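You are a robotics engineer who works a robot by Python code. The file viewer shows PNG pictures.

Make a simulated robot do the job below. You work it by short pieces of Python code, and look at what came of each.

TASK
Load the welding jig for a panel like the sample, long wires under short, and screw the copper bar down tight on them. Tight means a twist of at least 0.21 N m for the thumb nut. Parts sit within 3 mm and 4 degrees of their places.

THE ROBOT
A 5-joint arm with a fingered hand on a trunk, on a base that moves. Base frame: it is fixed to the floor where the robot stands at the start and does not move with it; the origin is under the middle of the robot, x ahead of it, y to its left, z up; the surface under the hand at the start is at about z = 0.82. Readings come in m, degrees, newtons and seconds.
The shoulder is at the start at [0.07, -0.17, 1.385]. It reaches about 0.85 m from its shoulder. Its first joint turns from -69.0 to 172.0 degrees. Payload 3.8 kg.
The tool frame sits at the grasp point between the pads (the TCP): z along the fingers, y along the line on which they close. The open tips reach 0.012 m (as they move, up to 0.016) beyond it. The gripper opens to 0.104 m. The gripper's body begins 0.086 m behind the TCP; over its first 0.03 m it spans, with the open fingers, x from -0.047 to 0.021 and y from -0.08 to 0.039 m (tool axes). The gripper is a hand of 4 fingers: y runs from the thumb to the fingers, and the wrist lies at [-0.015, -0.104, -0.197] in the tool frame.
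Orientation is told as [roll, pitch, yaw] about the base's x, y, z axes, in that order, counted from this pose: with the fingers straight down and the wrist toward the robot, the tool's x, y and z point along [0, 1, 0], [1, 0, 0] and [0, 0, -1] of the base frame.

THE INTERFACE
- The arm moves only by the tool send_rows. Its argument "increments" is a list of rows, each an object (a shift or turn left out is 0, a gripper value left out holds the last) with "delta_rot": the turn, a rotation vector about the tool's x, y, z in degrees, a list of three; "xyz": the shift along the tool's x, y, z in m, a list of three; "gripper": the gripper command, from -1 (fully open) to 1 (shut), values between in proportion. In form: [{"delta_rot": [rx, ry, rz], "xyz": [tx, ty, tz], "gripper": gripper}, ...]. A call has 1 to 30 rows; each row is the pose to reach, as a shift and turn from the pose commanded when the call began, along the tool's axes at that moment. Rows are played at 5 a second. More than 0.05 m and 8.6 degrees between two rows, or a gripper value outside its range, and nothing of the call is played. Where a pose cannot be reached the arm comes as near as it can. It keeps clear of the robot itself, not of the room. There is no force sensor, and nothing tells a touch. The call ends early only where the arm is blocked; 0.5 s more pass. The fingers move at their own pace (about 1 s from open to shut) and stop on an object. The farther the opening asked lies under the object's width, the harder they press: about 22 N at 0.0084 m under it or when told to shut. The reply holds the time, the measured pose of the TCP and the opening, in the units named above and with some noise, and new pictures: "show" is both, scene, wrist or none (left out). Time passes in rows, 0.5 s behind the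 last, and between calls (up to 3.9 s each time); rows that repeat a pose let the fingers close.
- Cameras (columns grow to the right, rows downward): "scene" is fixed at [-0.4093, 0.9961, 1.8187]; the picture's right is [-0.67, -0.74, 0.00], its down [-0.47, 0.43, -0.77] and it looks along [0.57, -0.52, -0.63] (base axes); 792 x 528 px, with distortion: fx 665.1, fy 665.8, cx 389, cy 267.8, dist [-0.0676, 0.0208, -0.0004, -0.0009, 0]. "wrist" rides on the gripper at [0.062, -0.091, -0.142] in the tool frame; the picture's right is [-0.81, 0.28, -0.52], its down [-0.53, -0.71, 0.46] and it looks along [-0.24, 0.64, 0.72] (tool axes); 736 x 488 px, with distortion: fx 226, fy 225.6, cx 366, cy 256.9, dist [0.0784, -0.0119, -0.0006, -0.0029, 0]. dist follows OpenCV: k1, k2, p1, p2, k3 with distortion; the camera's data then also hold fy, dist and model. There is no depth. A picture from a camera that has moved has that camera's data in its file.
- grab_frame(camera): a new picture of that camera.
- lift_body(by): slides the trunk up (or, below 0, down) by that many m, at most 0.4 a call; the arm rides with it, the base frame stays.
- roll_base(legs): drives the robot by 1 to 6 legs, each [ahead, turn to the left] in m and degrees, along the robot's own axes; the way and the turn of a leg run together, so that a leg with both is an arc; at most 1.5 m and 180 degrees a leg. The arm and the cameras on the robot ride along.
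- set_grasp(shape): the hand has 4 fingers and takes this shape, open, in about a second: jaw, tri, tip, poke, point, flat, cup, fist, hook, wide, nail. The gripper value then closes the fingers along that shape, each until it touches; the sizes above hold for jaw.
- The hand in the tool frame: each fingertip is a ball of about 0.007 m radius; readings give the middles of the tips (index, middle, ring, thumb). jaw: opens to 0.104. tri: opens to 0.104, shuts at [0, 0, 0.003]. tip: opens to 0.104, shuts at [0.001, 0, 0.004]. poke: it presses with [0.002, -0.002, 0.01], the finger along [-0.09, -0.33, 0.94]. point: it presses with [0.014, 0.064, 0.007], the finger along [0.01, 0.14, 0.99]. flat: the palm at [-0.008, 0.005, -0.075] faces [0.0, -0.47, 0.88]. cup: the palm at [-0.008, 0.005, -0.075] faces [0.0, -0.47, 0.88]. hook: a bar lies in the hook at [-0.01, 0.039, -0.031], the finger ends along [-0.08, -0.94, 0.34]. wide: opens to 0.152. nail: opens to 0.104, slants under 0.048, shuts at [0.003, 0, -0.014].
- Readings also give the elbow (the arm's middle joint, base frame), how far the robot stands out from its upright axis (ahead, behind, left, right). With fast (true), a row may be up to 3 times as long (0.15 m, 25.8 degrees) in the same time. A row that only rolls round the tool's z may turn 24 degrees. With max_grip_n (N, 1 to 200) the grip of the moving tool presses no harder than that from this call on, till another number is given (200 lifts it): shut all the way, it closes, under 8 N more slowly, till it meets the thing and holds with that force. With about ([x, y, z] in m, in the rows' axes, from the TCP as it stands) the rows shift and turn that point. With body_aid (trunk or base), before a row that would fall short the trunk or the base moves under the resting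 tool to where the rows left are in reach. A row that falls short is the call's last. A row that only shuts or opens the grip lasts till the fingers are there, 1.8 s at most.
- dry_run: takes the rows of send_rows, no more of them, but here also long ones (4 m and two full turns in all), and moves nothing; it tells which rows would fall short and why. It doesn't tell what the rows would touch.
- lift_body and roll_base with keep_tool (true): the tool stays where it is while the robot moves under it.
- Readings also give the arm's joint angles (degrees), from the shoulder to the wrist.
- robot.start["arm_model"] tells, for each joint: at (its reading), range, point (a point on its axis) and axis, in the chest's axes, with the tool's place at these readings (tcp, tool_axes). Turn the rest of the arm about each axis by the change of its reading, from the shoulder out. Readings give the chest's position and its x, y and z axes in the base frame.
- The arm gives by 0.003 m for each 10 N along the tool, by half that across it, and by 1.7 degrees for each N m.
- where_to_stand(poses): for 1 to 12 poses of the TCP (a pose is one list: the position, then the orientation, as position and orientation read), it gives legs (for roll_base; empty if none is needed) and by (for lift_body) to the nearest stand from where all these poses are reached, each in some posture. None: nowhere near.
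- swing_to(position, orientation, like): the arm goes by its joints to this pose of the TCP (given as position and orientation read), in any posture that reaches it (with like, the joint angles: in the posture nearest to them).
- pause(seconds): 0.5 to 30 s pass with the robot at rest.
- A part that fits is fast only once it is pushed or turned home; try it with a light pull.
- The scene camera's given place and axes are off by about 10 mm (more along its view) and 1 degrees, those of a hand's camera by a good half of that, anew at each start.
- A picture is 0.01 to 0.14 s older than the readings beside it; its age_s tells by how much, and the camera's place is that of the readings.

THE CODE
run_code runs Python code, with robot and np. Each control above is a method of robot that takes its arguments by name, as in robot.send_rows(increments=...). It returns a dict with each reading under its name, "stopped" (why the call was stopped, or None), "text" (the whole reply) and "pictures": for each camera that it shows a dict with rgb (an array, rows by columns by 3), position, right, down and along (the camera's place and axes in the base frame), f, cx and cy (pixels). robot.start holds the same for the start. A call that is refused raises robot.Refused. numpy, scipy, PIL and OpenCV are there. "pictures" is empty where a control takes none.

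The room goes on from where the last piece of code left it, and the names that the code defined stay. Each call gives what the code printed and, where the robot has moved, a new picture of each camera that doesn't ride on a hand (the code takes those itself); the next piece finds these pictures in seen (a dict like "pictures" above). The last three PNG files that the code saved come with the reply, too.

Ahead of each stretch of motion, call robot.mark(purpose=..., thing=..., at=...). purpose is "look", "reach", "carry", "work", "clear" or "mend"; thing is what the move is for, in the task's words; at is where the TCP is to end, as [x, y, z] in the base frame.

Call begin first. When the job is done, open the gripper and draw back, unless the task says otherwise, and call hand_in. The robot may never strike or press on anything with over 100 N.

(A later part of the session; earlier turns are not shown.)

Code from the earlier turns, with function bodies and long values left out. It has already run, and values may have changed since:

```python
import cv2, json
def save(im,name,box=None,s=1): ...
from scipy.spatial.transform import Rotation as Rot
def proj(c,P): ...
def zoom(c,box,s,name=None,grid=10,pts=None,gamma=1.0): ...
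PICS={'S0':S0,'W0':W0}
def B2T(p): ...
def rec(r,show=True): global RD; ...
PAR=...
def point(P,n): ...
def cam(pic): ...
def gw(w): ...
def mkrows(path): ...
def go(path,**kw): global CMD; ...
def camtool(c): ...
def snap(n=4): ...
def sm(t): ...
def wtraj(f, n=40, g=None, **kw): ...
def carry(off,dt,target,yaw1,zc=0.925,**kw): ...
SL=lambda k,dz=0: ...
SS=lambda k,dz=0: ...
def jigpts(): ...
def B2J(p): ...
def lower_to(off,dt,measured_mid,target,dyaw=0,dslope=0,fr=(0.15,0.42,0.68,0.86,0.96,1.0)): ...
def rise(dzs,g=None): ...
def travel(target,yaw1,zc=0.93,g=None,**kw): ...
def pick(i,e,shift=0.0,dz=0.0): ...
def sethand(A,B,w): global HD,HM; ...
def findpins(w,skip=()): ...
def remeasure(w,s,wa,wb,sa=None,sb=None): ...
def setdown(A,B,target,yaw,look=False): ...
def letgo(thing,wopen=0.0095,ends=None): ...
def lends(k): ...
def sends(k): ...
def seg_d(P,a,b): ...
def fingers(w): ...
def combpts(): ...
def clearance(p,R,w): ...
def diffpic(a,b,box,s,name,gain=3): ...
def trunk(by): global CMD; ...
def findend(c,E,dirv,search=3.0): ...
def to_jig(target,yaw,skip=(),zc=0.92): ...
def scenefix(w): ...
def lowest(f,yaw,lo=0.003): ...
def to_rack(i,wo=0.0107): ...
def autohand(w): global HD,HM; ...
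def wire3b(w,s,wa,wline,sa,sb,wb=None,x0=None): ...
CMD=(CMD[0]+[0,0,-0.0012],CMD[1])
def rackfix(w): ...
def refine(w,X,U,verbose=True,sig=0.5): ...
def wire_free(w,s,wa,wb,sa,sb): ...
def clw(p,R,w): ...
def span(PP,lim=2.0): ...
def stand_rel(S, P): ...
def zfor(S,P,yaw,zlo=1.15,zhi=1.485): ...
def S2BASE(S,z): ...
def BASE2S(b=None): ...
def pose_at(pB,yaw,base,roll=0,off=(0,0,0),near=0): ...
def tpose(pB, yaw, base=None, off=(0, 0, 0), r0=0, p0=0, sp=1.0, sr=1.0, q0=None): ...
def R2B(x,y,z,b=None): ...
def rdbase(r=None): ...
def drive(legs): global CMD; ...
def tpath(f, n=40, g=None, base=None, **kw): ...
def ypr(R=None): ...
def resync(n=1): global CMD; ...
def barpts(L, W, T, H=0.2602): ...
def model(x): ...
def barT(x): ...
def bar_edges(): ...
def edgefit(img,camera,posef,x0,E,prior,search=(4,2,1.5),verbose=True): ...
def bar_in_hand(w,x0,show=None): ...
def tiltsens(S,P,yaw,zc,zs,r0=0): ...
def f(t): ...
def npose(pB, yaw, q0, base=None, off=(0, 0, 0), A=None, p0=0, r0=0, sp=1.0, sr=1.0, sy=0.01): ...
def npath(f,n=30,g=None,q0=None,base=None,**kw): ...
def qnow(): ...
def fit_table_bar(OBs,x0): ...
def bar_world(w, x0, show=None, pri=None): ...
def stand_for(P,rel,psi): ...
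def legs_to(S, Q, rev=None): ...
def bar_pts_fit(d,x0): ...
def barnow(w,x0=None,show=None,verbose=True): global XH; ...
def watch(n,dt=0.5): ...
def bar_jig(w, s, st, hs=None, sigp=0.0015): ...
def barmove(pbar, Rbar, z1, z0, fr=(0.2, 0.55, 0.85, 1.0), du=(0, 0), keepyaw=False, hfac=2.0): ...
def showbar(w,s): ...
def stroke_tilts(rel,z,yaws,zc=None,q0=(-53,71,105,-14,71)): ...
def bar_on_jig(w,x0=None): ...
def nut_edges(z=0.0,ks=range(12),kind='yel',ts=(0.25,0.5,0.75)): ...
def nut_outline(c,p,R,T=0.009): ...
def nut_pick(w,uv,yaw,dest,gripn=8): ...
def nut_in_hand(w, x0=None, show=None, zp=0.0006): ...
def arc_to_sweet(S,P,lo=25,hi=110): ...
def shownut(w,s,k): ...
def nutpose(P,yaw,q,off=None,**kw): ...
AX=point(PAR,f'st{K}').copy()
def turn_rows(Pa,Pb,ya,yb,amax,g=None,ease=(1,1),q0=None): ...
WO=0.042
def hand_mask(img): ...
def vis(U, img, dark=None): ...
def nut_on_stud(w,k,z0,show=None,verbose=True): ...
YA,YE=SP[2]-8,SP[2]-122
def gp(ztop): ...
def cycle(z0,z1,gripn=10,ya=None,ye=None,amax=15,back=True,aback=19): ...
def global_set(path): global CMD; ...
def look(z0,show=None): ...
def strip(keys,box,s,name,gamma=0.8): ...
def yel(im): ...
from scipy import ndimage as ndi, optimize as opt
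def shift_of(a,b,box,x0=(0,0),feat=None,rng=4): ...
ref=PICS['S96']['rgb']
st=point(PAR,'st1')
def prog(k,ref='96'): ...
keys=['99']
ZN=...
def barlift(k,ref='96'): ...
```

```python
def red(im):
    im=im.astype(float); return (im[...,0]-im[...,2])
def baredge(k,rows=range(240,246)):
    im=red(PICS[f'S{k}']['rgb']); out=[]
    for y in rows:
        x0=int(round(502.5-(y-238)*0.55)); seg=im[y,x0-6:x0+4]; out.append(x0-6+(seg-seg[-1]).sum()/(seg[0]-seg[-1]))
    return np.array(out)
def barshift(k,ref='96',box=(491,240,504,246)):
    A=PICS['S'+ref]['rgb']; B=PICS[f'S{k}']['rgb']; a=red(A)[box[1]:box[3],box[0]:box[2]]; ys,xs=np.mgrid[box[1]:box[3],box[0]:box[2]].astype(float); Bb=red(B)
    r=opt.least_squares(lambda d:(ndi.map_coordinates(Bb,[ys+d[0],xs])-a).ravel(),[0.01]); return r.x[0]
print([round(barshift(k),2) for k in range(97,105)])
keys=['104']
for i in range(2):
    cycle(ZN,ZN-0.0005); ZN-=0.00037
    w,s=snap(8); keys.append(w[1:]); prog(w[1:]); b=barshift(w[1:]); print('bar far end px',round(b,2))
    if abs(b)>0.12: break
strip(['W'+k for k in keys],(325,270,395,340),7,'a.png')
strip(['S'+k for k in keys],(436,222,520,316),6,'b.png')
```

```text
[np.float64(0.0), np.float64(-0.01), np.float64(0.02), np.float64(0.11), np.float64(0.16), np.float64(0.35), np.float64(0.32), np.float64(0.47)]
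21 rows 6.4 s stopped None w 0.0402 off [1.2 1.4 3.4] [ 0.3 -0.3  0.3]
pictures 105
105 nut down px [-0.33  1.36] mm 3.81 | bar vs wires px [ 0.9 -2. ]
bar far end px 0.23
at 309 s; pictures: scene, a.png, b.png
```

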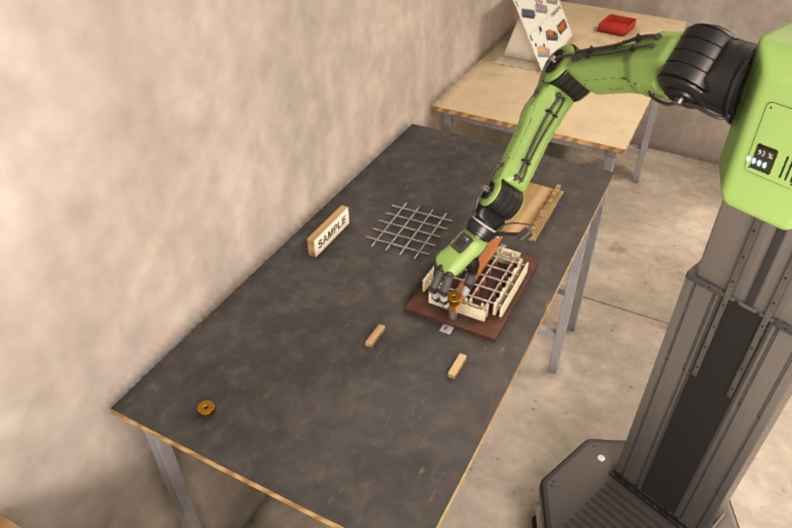

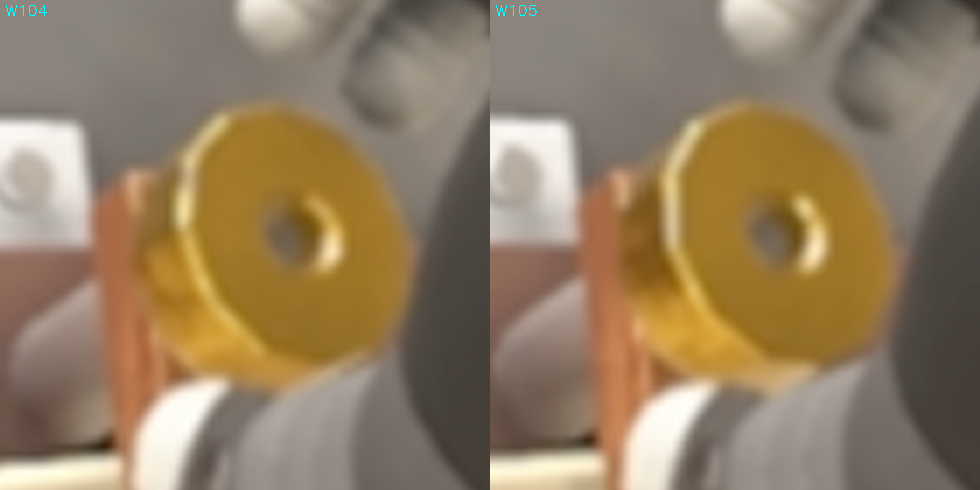

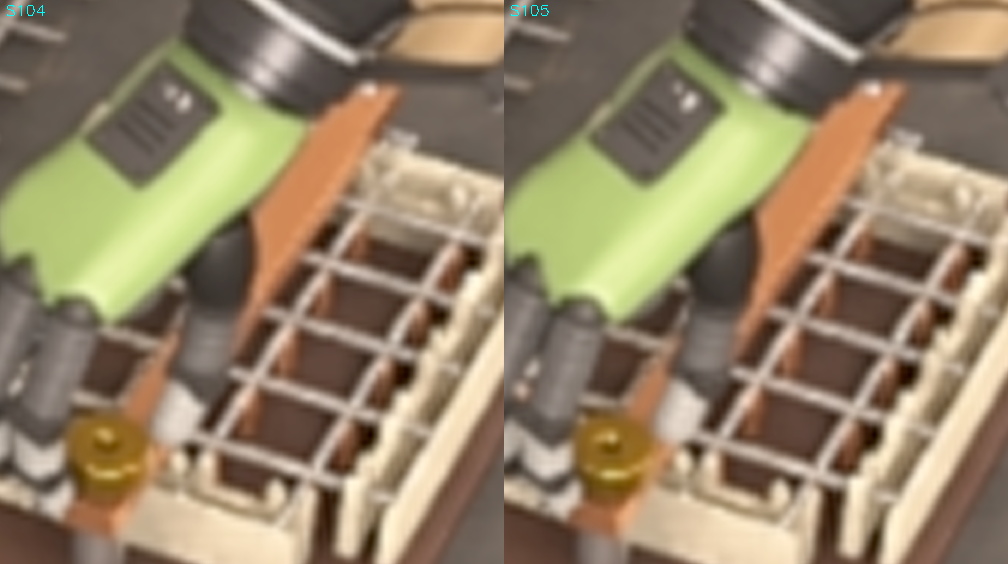

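```python
ys,xs=np.mgrid[240:266,480:506]; edge=502.3-(ys-238)*0.60
m=(xs>edge-4)&(xs<edge+1.5); MY,MX=ys[m].astype(float),xs[m].astype(float)
def barshift(k,ref='96',ymax=252):
    sel=MY<ymax; A=ndi.map_coordinates(red(PICS['S'+ref]['rgb']),[MY[sel],MX[sel]],order=1); Bb=red(PICS[f'S{k}']['rgb'])
    r=opt.least_squares(lambda d:(ndi.map_coordinates(Bb,[MY[sel]+d[0],MX[sel]])-A).ravel(),[0.01]); return float(r.x[0])
print([round(barshift(k),2) for k in range(94,106)])
d=np.abs(PICS['S105']['rgb'].astype(int)-PICS['S96']['rgb']).astype(np.uint8)
zoom(np.clip(d*6.,0,255).astype(np.uint8),(436,222,520,316),8,'a.png',10,np.c_[MX,MY][::9])
```

```text
[0.04, 0.03, 0.0, 0.01, 0.01, 0.04, 0.05, 0.03, 0.03, 0.03, 0.07, 0.05]
at 309 s; pictures: a.png
```

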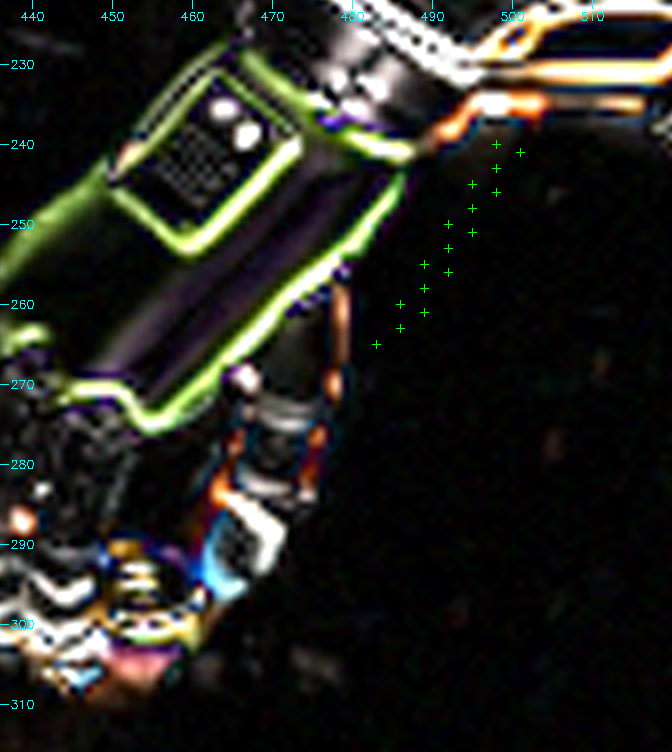

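```python
def ret(z1,ye=None,aback=19):
    ye=ypr()[0] if ye is None else ye
    path=[(CMD[0],CMD[1],gw(WO))]+turn_rows(gp(z1),gp(z1),ye,YA,aback,q0=qnow())
    r=rec(robot.send_rows(increments=mkrows(path),fast=True),False); global_set(path); return r
cycle(ZN,ZN-0.0005,back=False); ZN-=0.00037
w,s=snap(8); print(barshift(w[1:]),barshift(w[1:],ymax=266))
zoom(PICS[s],(420,215,530,325),8,'a.png',10); zoom(PICS[w],(0,0,736,488),1.5,'b.png',50)
```

```text
11 rows 3.1 s stopped None w 0.0237 off [0.5 0.8 2.5] [-0.2  0.2  0.1]
pictures 106
-20.160651575197168 -34.54686459843267
at 312 s; pictures: scene, a.png, b.png
```

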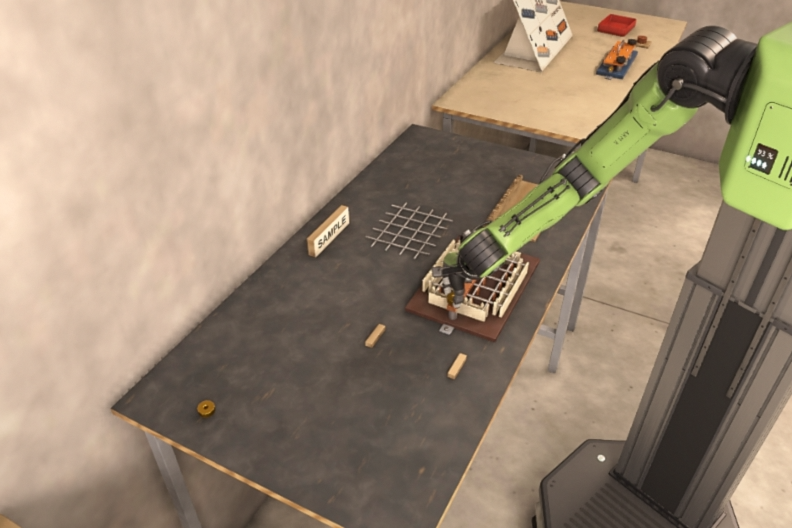

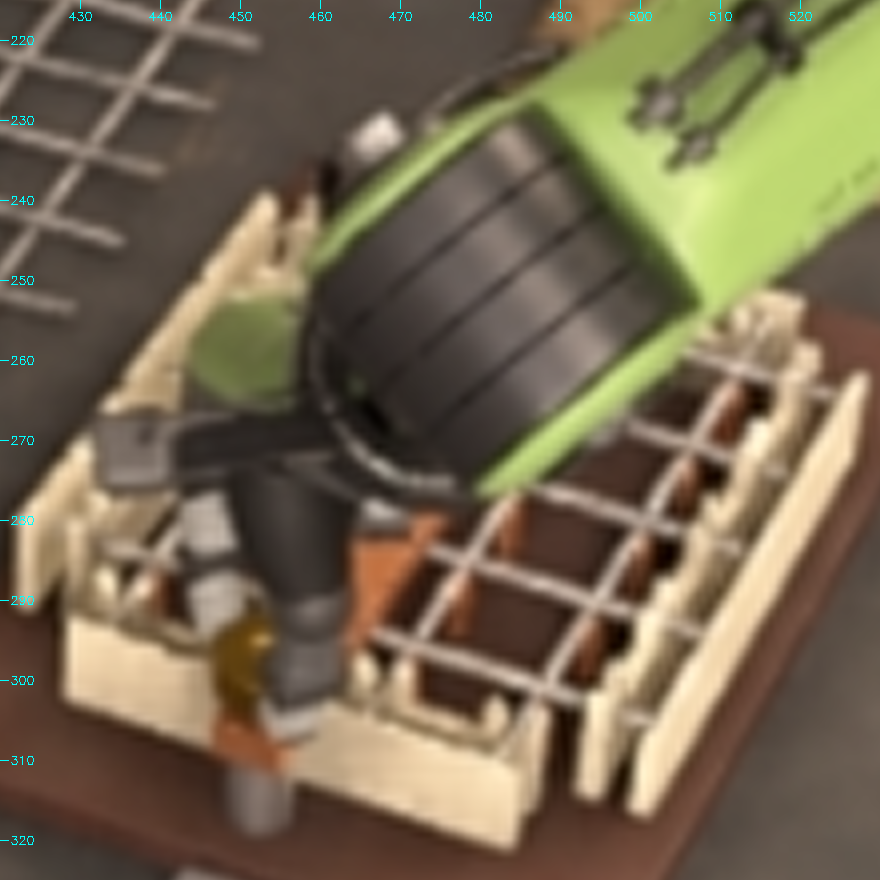

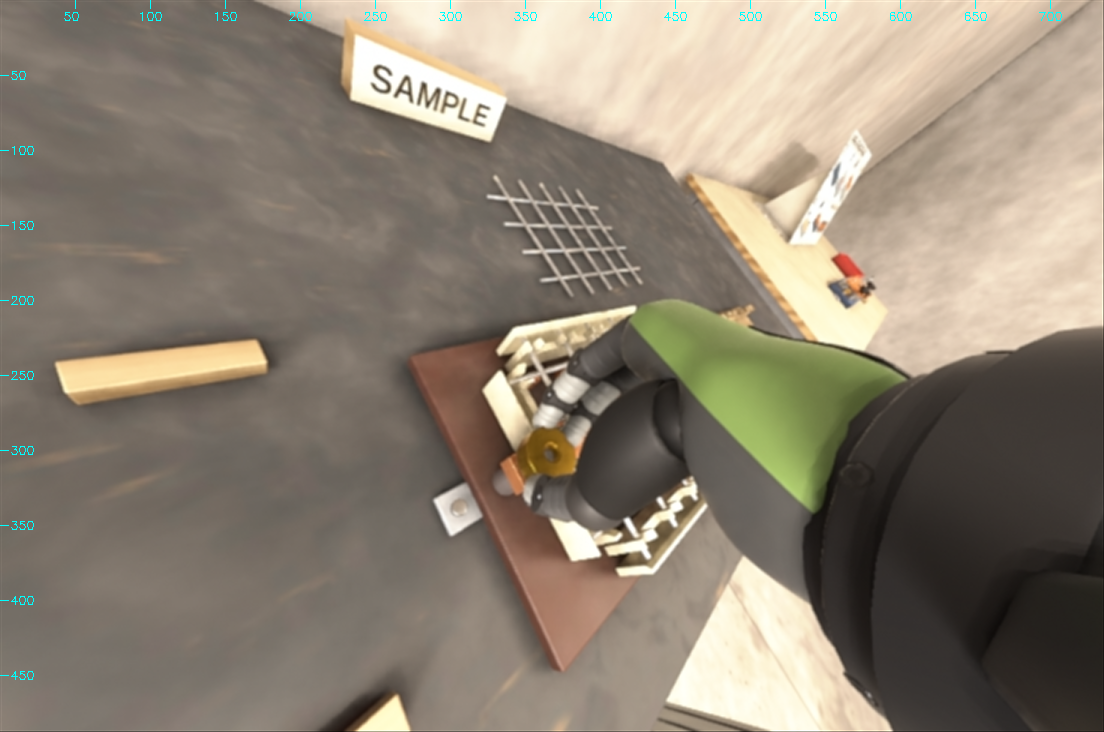

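```python
print(RD['fingertips'],RD['gripper_width']); p,R=camtool(PICS['W106']); print('tips z over stud top',[round(((p+R@np.array(t))[2]-AX[2])*1000,1) for t in RD['fingertips']])
zoom(PICS['W106'],(320,260,410,350),10,'c.png',10,gamma=0.7)
ret(ZN); w,s=snap(8); prog(w[1:]); print('bar',barshift(w[1:]))
strip(['W105',w],(325,270,395,340),7,'a.png')
```

```text
[[0.0094, 0.0177, 0.0033], [-0.0094, 0.0184, 0.0034], [-0.025, -0.005, -0.0649], [-0.0008, -0.0206, 0.003]] 0.0237
tips z over stud top [np.float64(2.4), np.float64(2.3), np.float64(70.3), np.float64(2.1)]
pictures 107
107 nut down px [-0.28  1.45] mm 4.07 | bar vs wires px [ 0.5  -1.42]
bar 0.06502776501497784
at 315 s; pictures: scene, c.png, a.png
```

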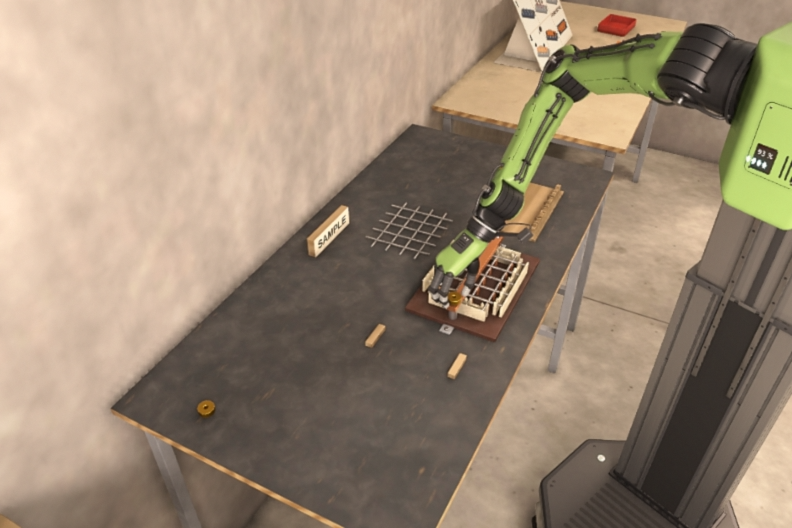

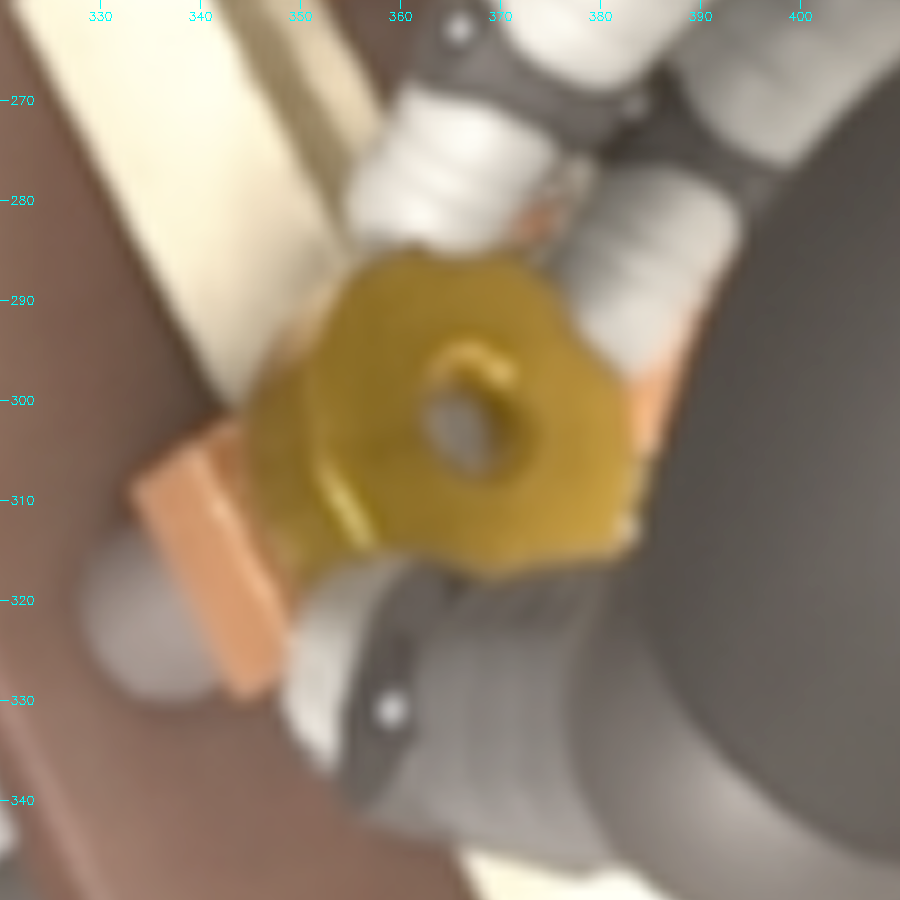

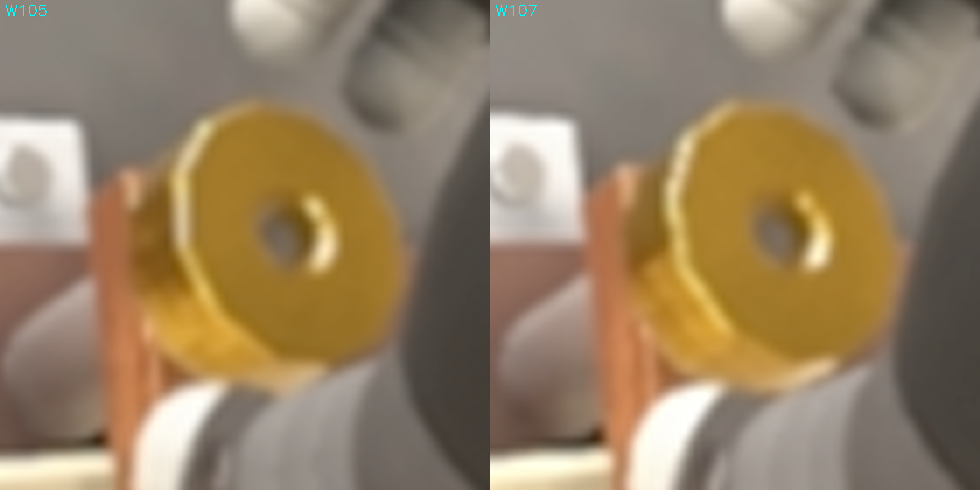

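```python
ZN-=0.0007
cycle(ZN,ZN-0.0004,gripn=8); ZN-=0.00037
w,s=snap(8); prog(w[1:]); print('bar',barshift(w[1:]))
strip(['W107',w],(325,270,395,340),7,'a.png'); strip(['S107',s],(436,222,520,316),6,'b.png')
```

```text
22 rows 6.4 s stopped None w 0.0431 off [0.7 0.4 2.3] [ 0.2 -0.3  0.1]
pictures 108
108 nut down px [-0.23  1.49] mm 4.17 | bar vs wires px [ 1.07 -0.61]
bar 0.07437726607791156
at 322 s; pictures: scene, a.png, b.png
```

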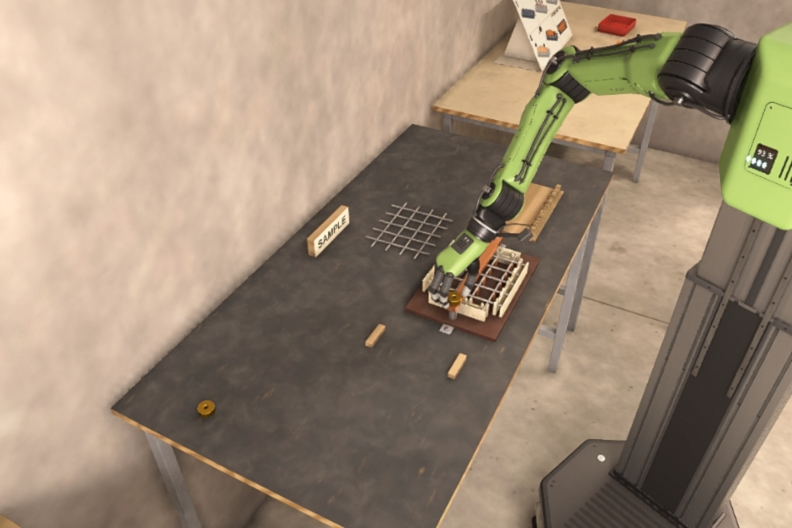

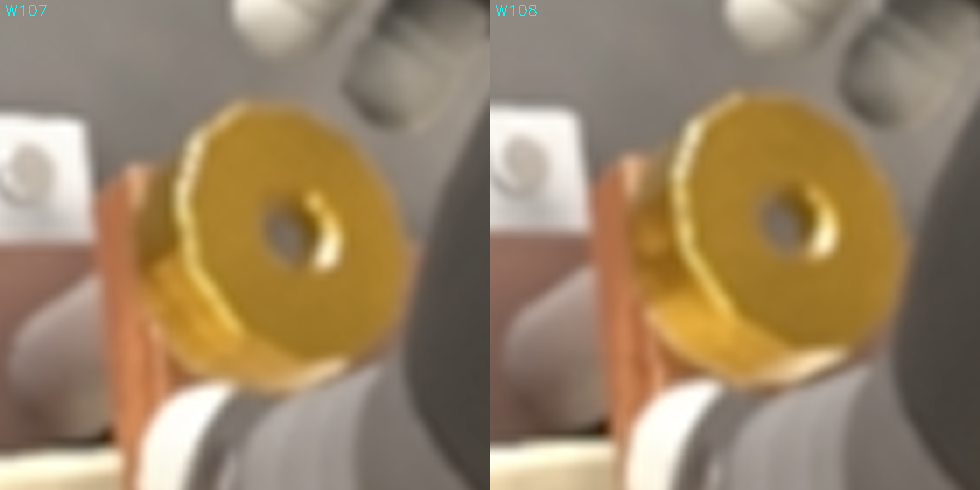

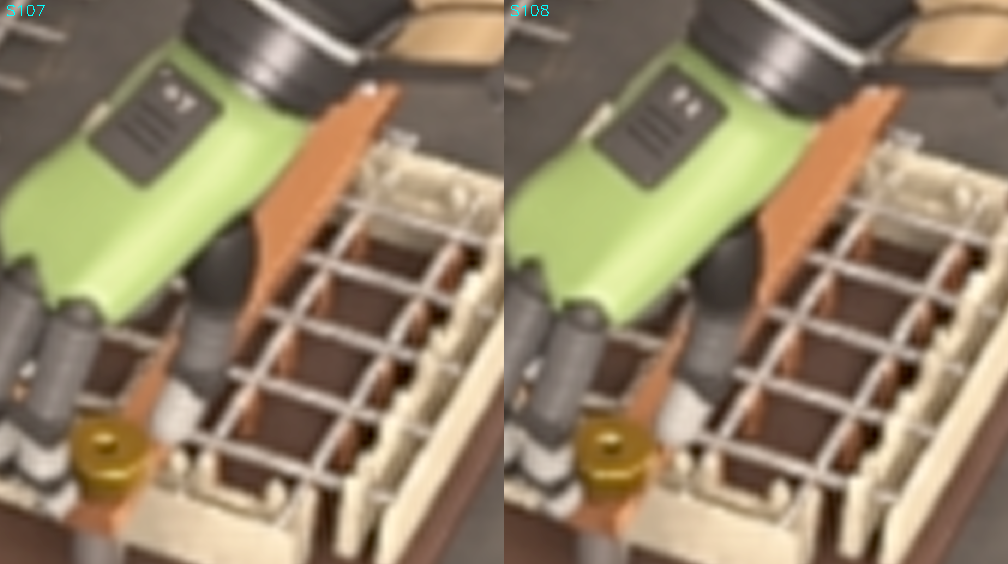

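```python
def rectify(w,center,half=0.022,n=440):
    c=cam(w); g=np.linspace(-half,half,n); U,V=np.meshgrid(g,-g); P=center+np.stack([U.ravel(),V.ravel(),0*U.ravel()],1)
    uv=proj(c,P).reshape(n,n,2).astype(np.float32); return cv2.remap(PICS[w]['rgb'],uv[...,0],uv[...,1],cv2.INTER_CUBIC)
ims=[]
for k,z in [(99,8.0),(100,7.7),(101,7.3),(102,6.9),(103,6.5),(104,6.1),(105,5.7),(107,5.3),(108,5.0)]:
    im=rectify(f'W{k}',AX+[0,0,z/1000],n=330); cv2.putText(im,str(k),(5,15),0,0.5,(0,255,255),1); ims.append(im)
ims.append(ims[0]*0)
save(np.vstack([np.hstack(ims[:5]),np.hstack(ims[5:])]),'a.png')
```

```text
at 322 s; pictures: a.png
```

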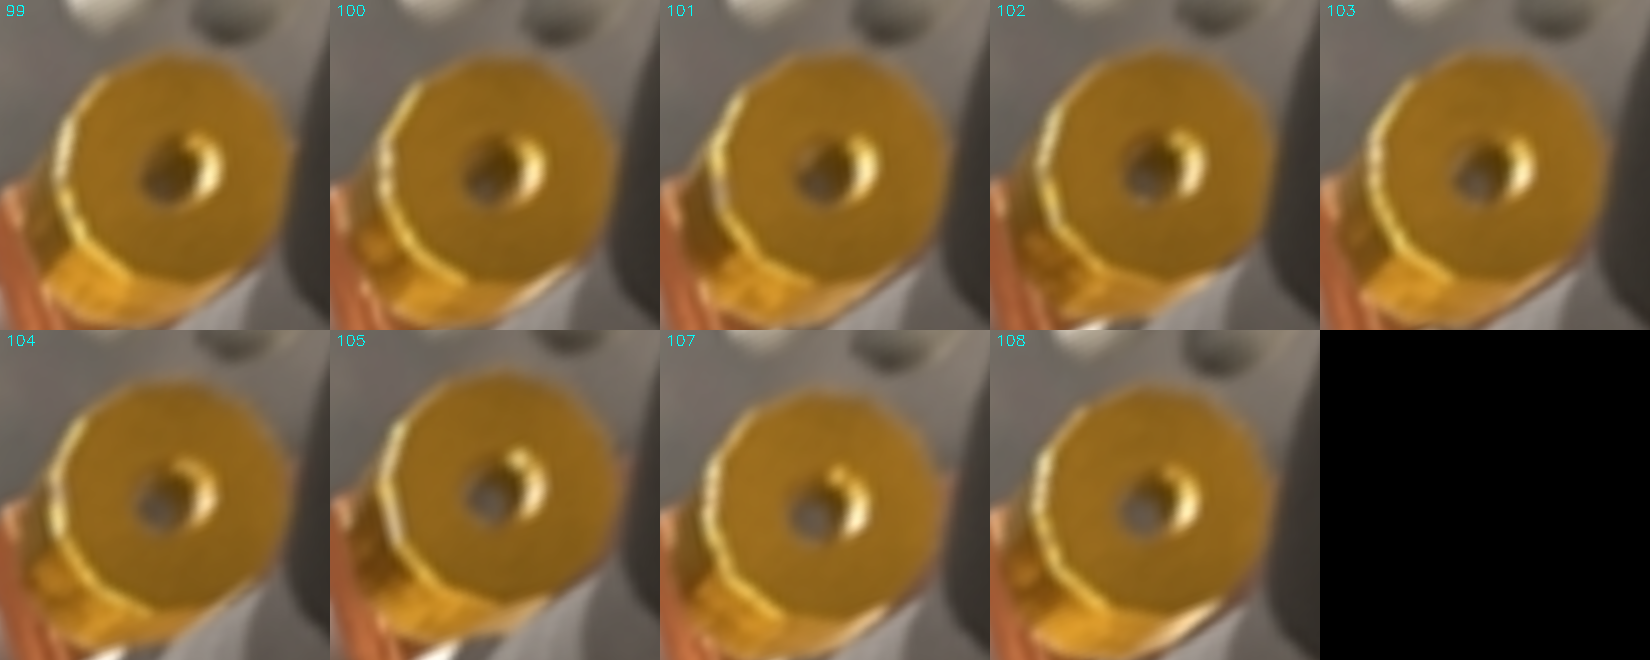

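```python
for a,b in [(99,103),(103,107),(100,108),(102,107),(107,108)]:
    s1,_=shift_of(PICS[f'S{a}']['rgb'],PICS[f'S{b}']['rgb'],(450,288,460,298),rng=2)
    s2,_=shift_of(PICS[f'S{a}']['rgb'],PICS[f'S{b}']['rgb'],(450,297,460,304),rng=2)
    r=PICS[f'W{a}']['rgb']; im=PICS[f'W{b}']['rgb']
    bar,_=shift_of(r,im,(332,286,343,306)); e,_=shift_of(r,im,(354,279,384,296),feat=yel); h,_=shift_of(r,im,(368,293,378,311))
    print(a,b,'scene',s1.round(2),s2.round(2),'wrist edge-bar mm %.2f hole-bar %.2f'%((e-bar)@[0.84,-0.54]/0.78,(h-bar)@[0.84,-0.54]/0.78),(e-bar).round(2),(h-bar).round(2))
strip(['S105','S107','S108'],(440,282,468,312),20,'a.png')
```

```text
99 103 scene [0.33 0.21] [-0.21  0.48] wrist edge-bar mm -0.76 hole-bar -0.53 [-0.5   0.33] [-0.36  0.2 ]
103 107 scene [0.07 0.27] [-0.47  0.51] wrist edge-bar mm -0.66 hole-bar -0.95 [-0.34  0.41] [-0.41  0.74]
100 108 scene [0.15 0.35] [-0.13  0.94] wrist edge-bar mm -0.88 hole-bar -1.03 [-0.36  0.7 ] [-0.44  0.8 ]
102 107 scene [0.19 0.43] [-0.13  0.44] wrist edge-bar mm -1.36 hole-bar -1.35 [-0.89  0.59] [-0.76  0.78]
107 108 scene [0.13 0.02] [-0.13  0.02] wrist edge-bar mm 0.48 hole-bar 0.69 [ 0.34 -0.16] [ 0.34 -0.47]
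at 322 s; pictures: a.png
```

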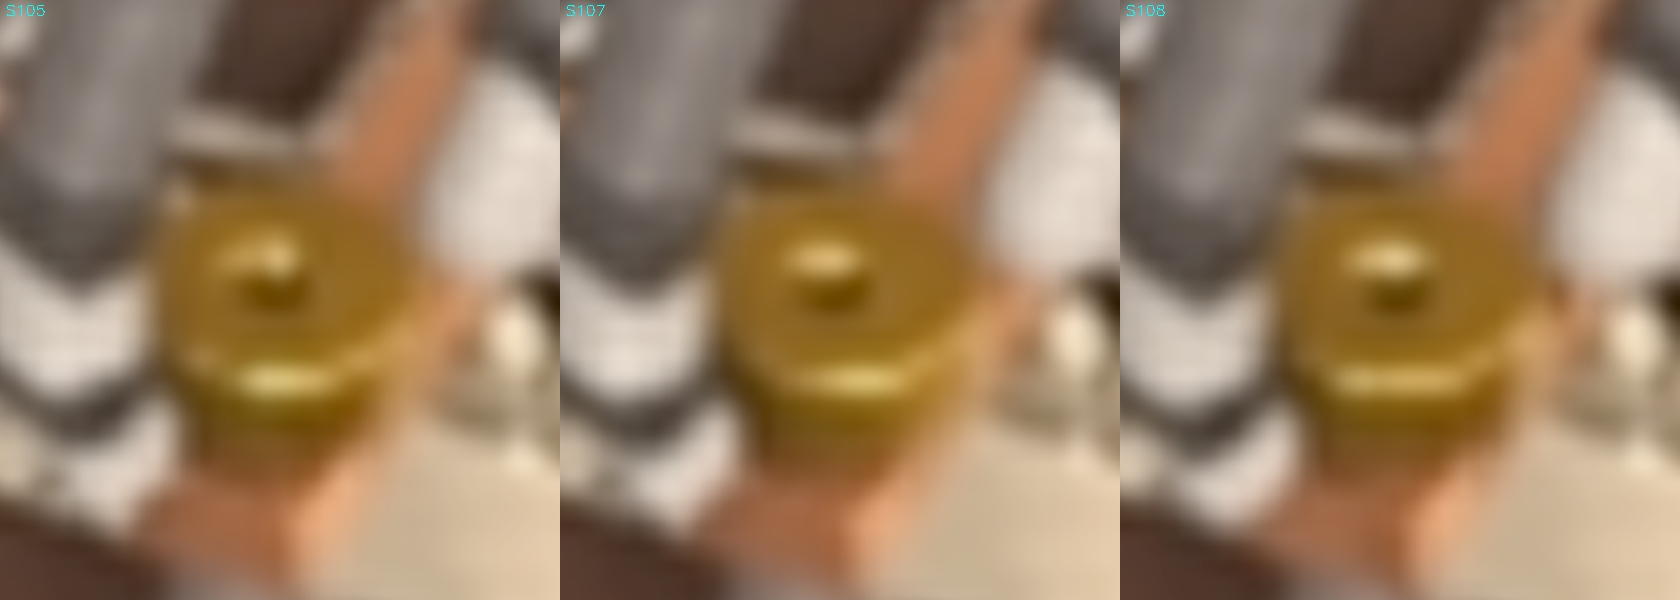

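```python
def studarea(k,c0=(365.5,304.0)):
    im=PICS[f'W{k}']['rgb'].astype(float); r=PICS['W96']['rgb']; d,_=shift_of(r,PICS[f'W{k}']['rgb'],(332,286,343,306))
    ys,xs=np.mgrid[290:318,352:380]; m=np.hypot(xs-c0[0]-d[0],ys-c0[1]-d[1])<5.5
    p=im[290:318,352:380]; R,G,B=p[...,0],p[...,1],p[...,2]
    ring=(np.hypot(xs-c0[0]-d[0]+1,ys-c0[1]-d[1])>7)&(np.hypot(xs-c0[0]-d[0]+1,ys-c0[1]-d[1])<10)&(xs<c0[0]+d[0])
    kb=np.median(B[ring]/R[ring]); e=(B-kb*R); 
    return (e*m).sum()/np.median(R[ring]), e[m].max(), np.median(R[ring])
for k in [94,95,96,97,98,99,100,101,102,103,104,105,107,108]: print(k,np.round(studarea(k),2))
```

```text
94 [  1.6   13.89 150.  ]
95 [  1.84  11.51 143.  ]
96 [  4.67  27.68 150.  ]
97 [  3.65  17.55 145.  ]
98 [  4.9   30.45 141.  ]
99 [  4.95  26.68 147.5 ]
100 [  5.76  29.18 145.  ]
101 [  6.6  34.1 148. ]
102 [  7.82  35.76 144.  ]
103 [  8.9   39.64 148.  ]
104 [ 11.11  40.97 143.  ]
105 [ 12.96  48.54 143.  ]
107 [ 12.33  50.7  153.  ]
108 [ 13.98  53.15 148.  ]
at 322 s; pictures: none, as the robot has not moved
```

```python
def chk(prev):
    w,s=snap(10); k=int(w[1:]); prog(k); print('bar',round(barshift(k),2),'stud',np.round(studarea(k),2))
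    ims=[rectify(f'W{j}',AX+[0,0,0.0047],n=440) for j in list(prev)+[k]]; save(np.hstack(ims),'a.png'); strip([f'S{j}' for j in list(prev)+[k]],(440,282,468,312),16,'b.png'); return k
cycle(ZN,ZN-0.0003,gripn=8); ZN-=0.0003
k=chk([107,108])
```

```text
21 rows 6.2 s stopped None w 0.0415 off [ 1.4 -0.   3.5] [ 0.  -0.2  0.3]
pictures 109
109 nut down px [-0.25  1.48] mm 4.15 | bar vs wires px [ 1.29 -0.99]
bar 0.06 stud [ 13.53  50.36 139.  ]
at 328 s; pictures: scene, a.png, b.png
```

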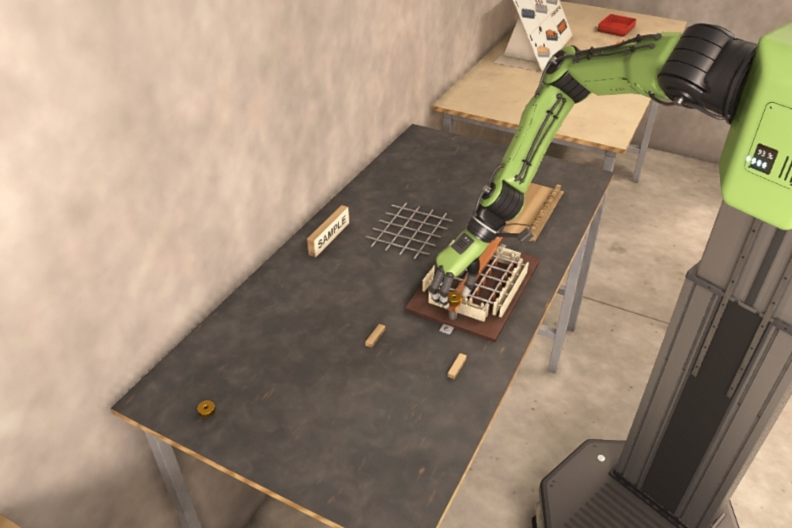

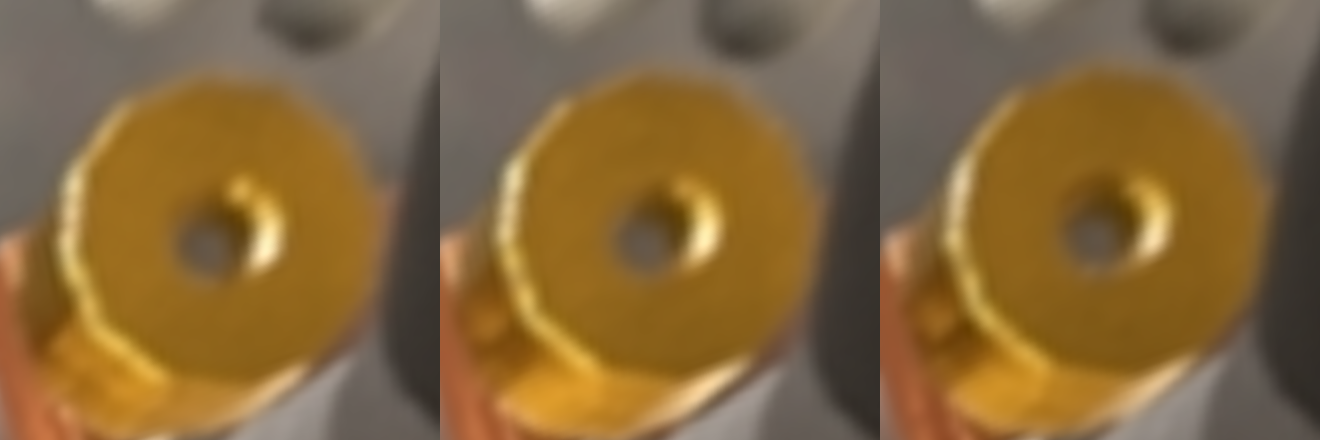

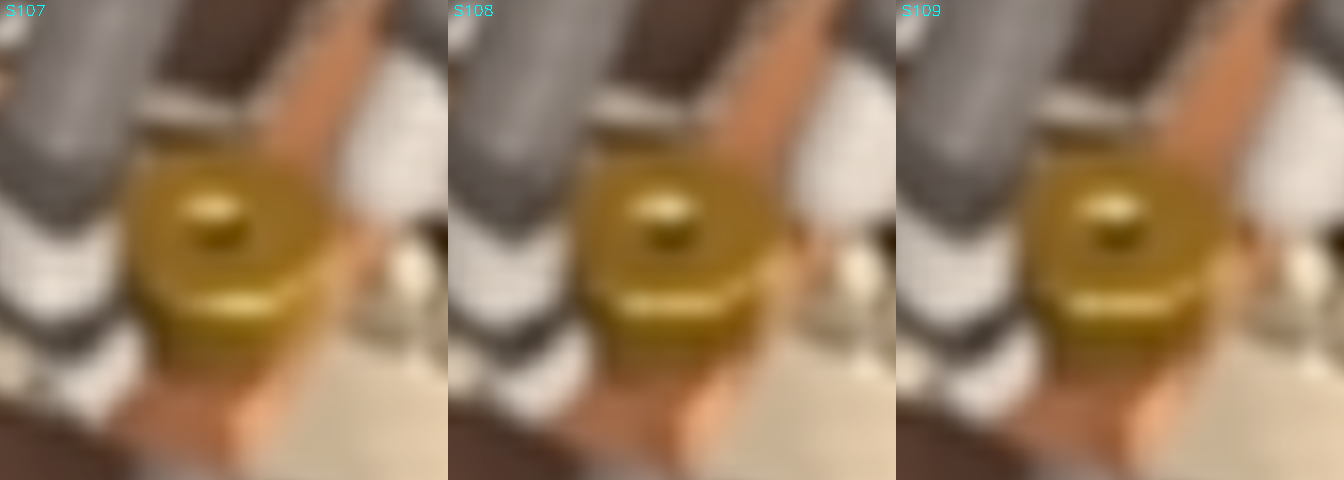

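```python
def meanpose(n=12):
    rs=[robot.grab_frame(camera='wrist') for i in range(n)]
    out={}
    for key in ('position','orientation','fingertips','joint angles','gripper_width'):
        if key in rs[0]: out[key]=np.mean([r[key] for r in rs],0)
    return out
r=robot.grab_frame(camera='wrist'); print(r.keys())
ZN=0.0030
q=qnow(); s=nutpose(gp(ZN),YA,q)
path=[(s[0],s[1],None),(s[0],s[1],1.0),(s[0],s[1],None)]+turn_rows(gp(ZN),gp(ZN),YA,YA-45,6)
r=robot.dry_run(increments=mkrows(path)); print(len(path),r['text'][:200])
robot.mark(purpose='work',thing='thumb nut',at=np.array(path[-1][0]).tolist())
go(path,max_grip_n=200); print(RD['gripper_width'],RD['joint angles'])
w,s=snap(10); zoom(PICS[w],(320,260,410,350),10,'a.png',10,gamma=0.7)
```

```text
dict_keys(['stopped', 'text', 'taken', 'pictures'])
13 every row is in reach
fingertips at the last pose, as now bent (base frame): [[0.305, 0.225, 0.884], [0.315, 0.211, 0.883], [0.296, 0.178, 0.944], [0.264, 0.185, 0.885]]
stopped: None | t 331.3 pos [0.2873, 0.2007, 0.8868] ori [-0.2, 0.1, 36.1] w 0.0211 q [-34.8, 46.8, 0.0, 108.9, 0.0, -60.1, 85.0] base [-0.1622, -0.0777, 88.9] chest [-0.1627, -0.08, 1.4155]
  off (mm) [ 1.1 -0.1  0.6] deg [-0.25  0.01  0.28] tips [[0.0086, 0.0179, 0.004], [-0.0089, 0.0162, 0.0031], [-0.0248, -0.0051, -0.0648], [-0.0062, -0.0204, 0.0019]]
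   ["joints allow a turn about the tool's z of: [10.0, -10.0]"]
0.0211 [-34.8, 46.8, 0.0, 108.9, 0.0, -60.1, 85.0]
pictures 110
at 331 s; pictures: scene, a.png
```

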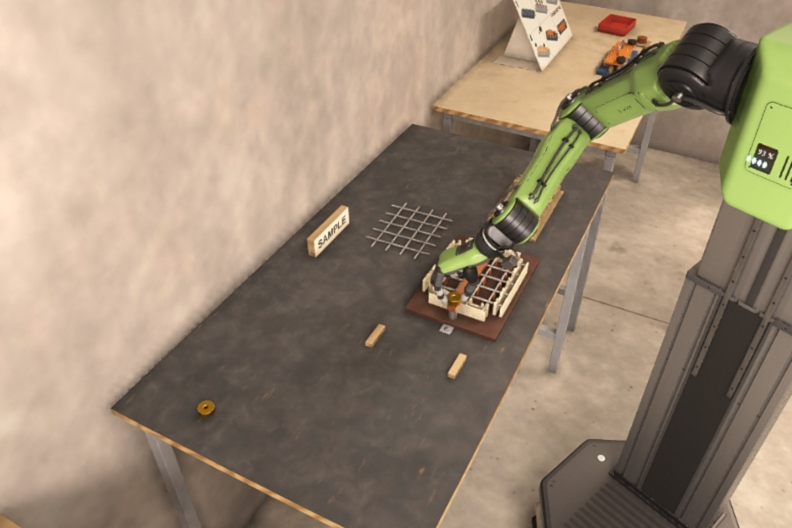

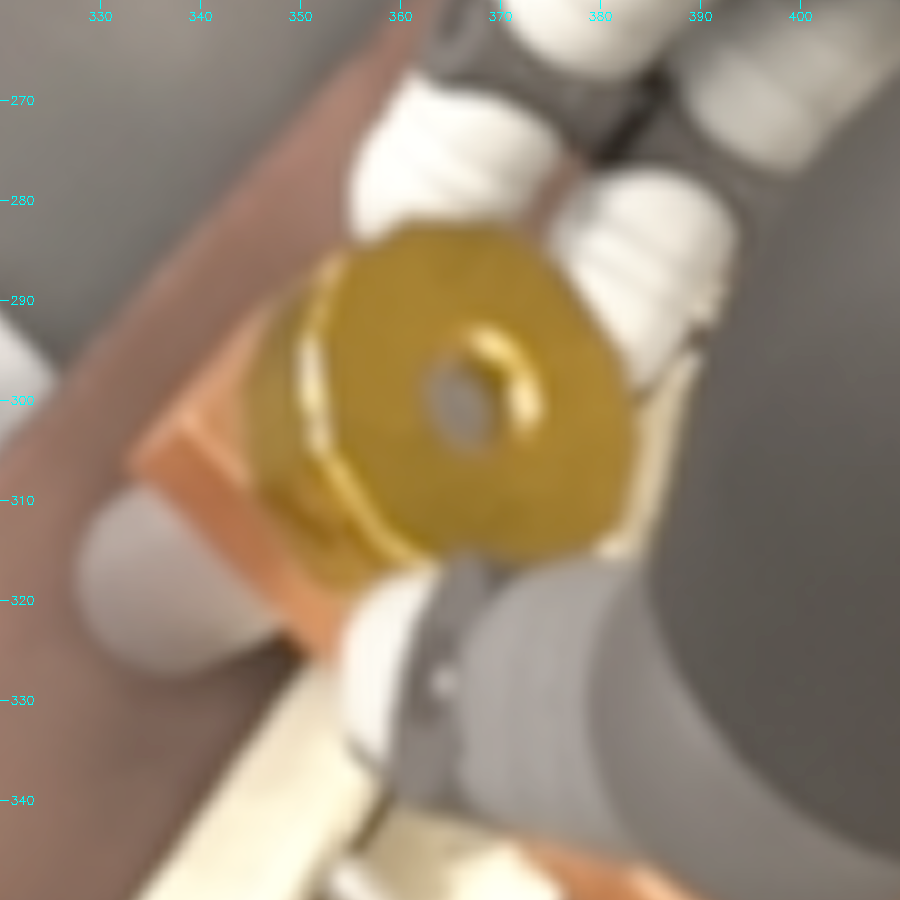

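```python
ims=[rectify(f'W{j}',AX+[0,0,0.0047],n=440) for j in (108,109,110)]; save(np.hstack(ims),'a.png'); strip([f'S{j}' for j in (108,109,110)],(440,282,468,312),16,'b.png')
print(barshift(110))
print(robot.grab_frame(camera='wrist')['text'])
print(robot.start['arm_model'])
```

```text
-11.03741133149706
taken
{'at': [-52.98, 121.62, 0.0, 109.76, 0.0, -19.76, 121.61], 'range': [[-66.0, 170.0], [-23.0, 147.0], [0.0, 0.0], [2.0, 144.0], [0.0, 0.0], [-115.0, 115.0], [-172.0, 172.0]], 'point': [[0.0699, -0.1001, 0.0001], [0.0699, -0.1692, 0.0001], [0.1126, -0.256, 0.0323], [0.2299, -0.4583, 0.0837], [0.2862, -0.456, 0.0066], [0.3681, -0.4005, -0.1588], [0.4012, -0.4005, -0.2027]], 'axis': [[0.0, -1.0, 0.0003], [-0.6021, 0.0002, 0.7984], [0.0, 0.0, 0.0], [0.6799, 0.5243, 0.5126], [0.0, 0.0, 0.0], [0.6799, 0.5243, 0.5126], [0.602, -0.0001, -0.7985]], 'slides': [False, False, False, False, False, False, False], 'tcp': [0.4726, -0.3856, -0.356], 'tool_axes': [[-0.0001, 1.0, -0.0002], [1.0, 0.0001, 0.0003], [0.0003, -0.0002, -1.0]]}
at 331 s; pictures: a.png, b.png
```

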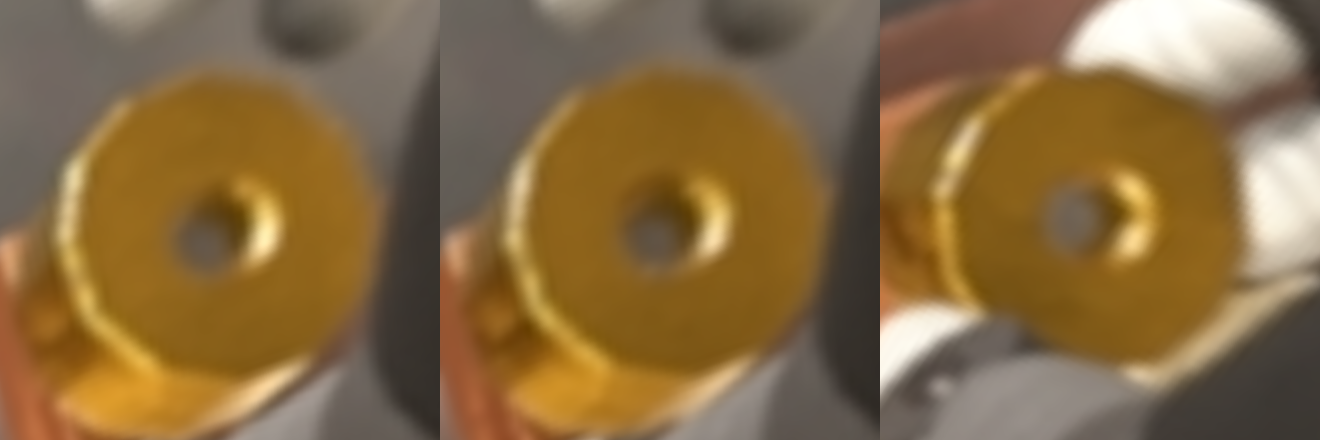

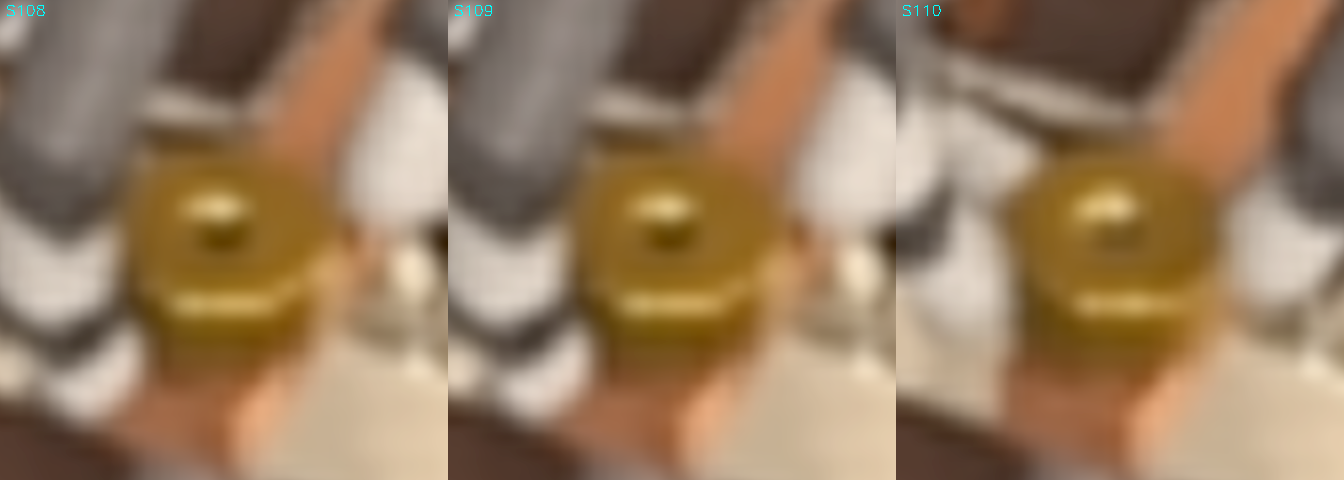

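```python
def yawoff(w):
    p,R=camtool(PICS[w]); return Rot.from_matrix(R@CMD[1].T).as_rotvec(degrees=True).round(2),(B2T(p-CMD[0])*1000).round(1)
print(yawoff('W110'))
path=turn_rows(gp(ZN),gp(ZN),YA-45,YA-85,6)
go(path); print(RD['gripper_width'])
w,s=snap(16); print(yawoff(w))
ims=[rectify(j,AX+[0,0,0.0047],n=440) for j in ('W109','W110',w)]; save(np.hstack(ims),'a.png'); strip(['S109','S110',s],(440,282,468,312),16,'b.png')
```

```text
(array([-0.24, -0.03,  0.3 ]), array([ 1.8, -0.9,  0.8]))
stopped: None | t 333.4 pos [0.291, 0.2105, 0.8896] ori [0.2, 1.6, -3.6] w 0.0091 q [-19.5, 37.0, 0.0, 105.3, 0.0, -90.7, 103.8] base [-0.1622, -0.0777, 88.9] chest [-0.1601, -0.0761, 1.4153]
  off (mm) [ 4.6 10.   3.4] deg [0.26 0.19 0.57] tips [[0.0074, 0.0086, 0.0023], [-0.0064, 0.0153, 0.0052], [-0.0248, -0.0051, -0.0648], [0.0123, 0.0031, -0.0037]]
   ["joints allow a turn about the tool's z of: [10.0, -20.0]"]
0.0091
pictures 111
(array([0.22, 0.12, 0.55]), array([8.4, 6.7, 3.3]))
at 333 s; pictures: scene, a.png, b.png
```

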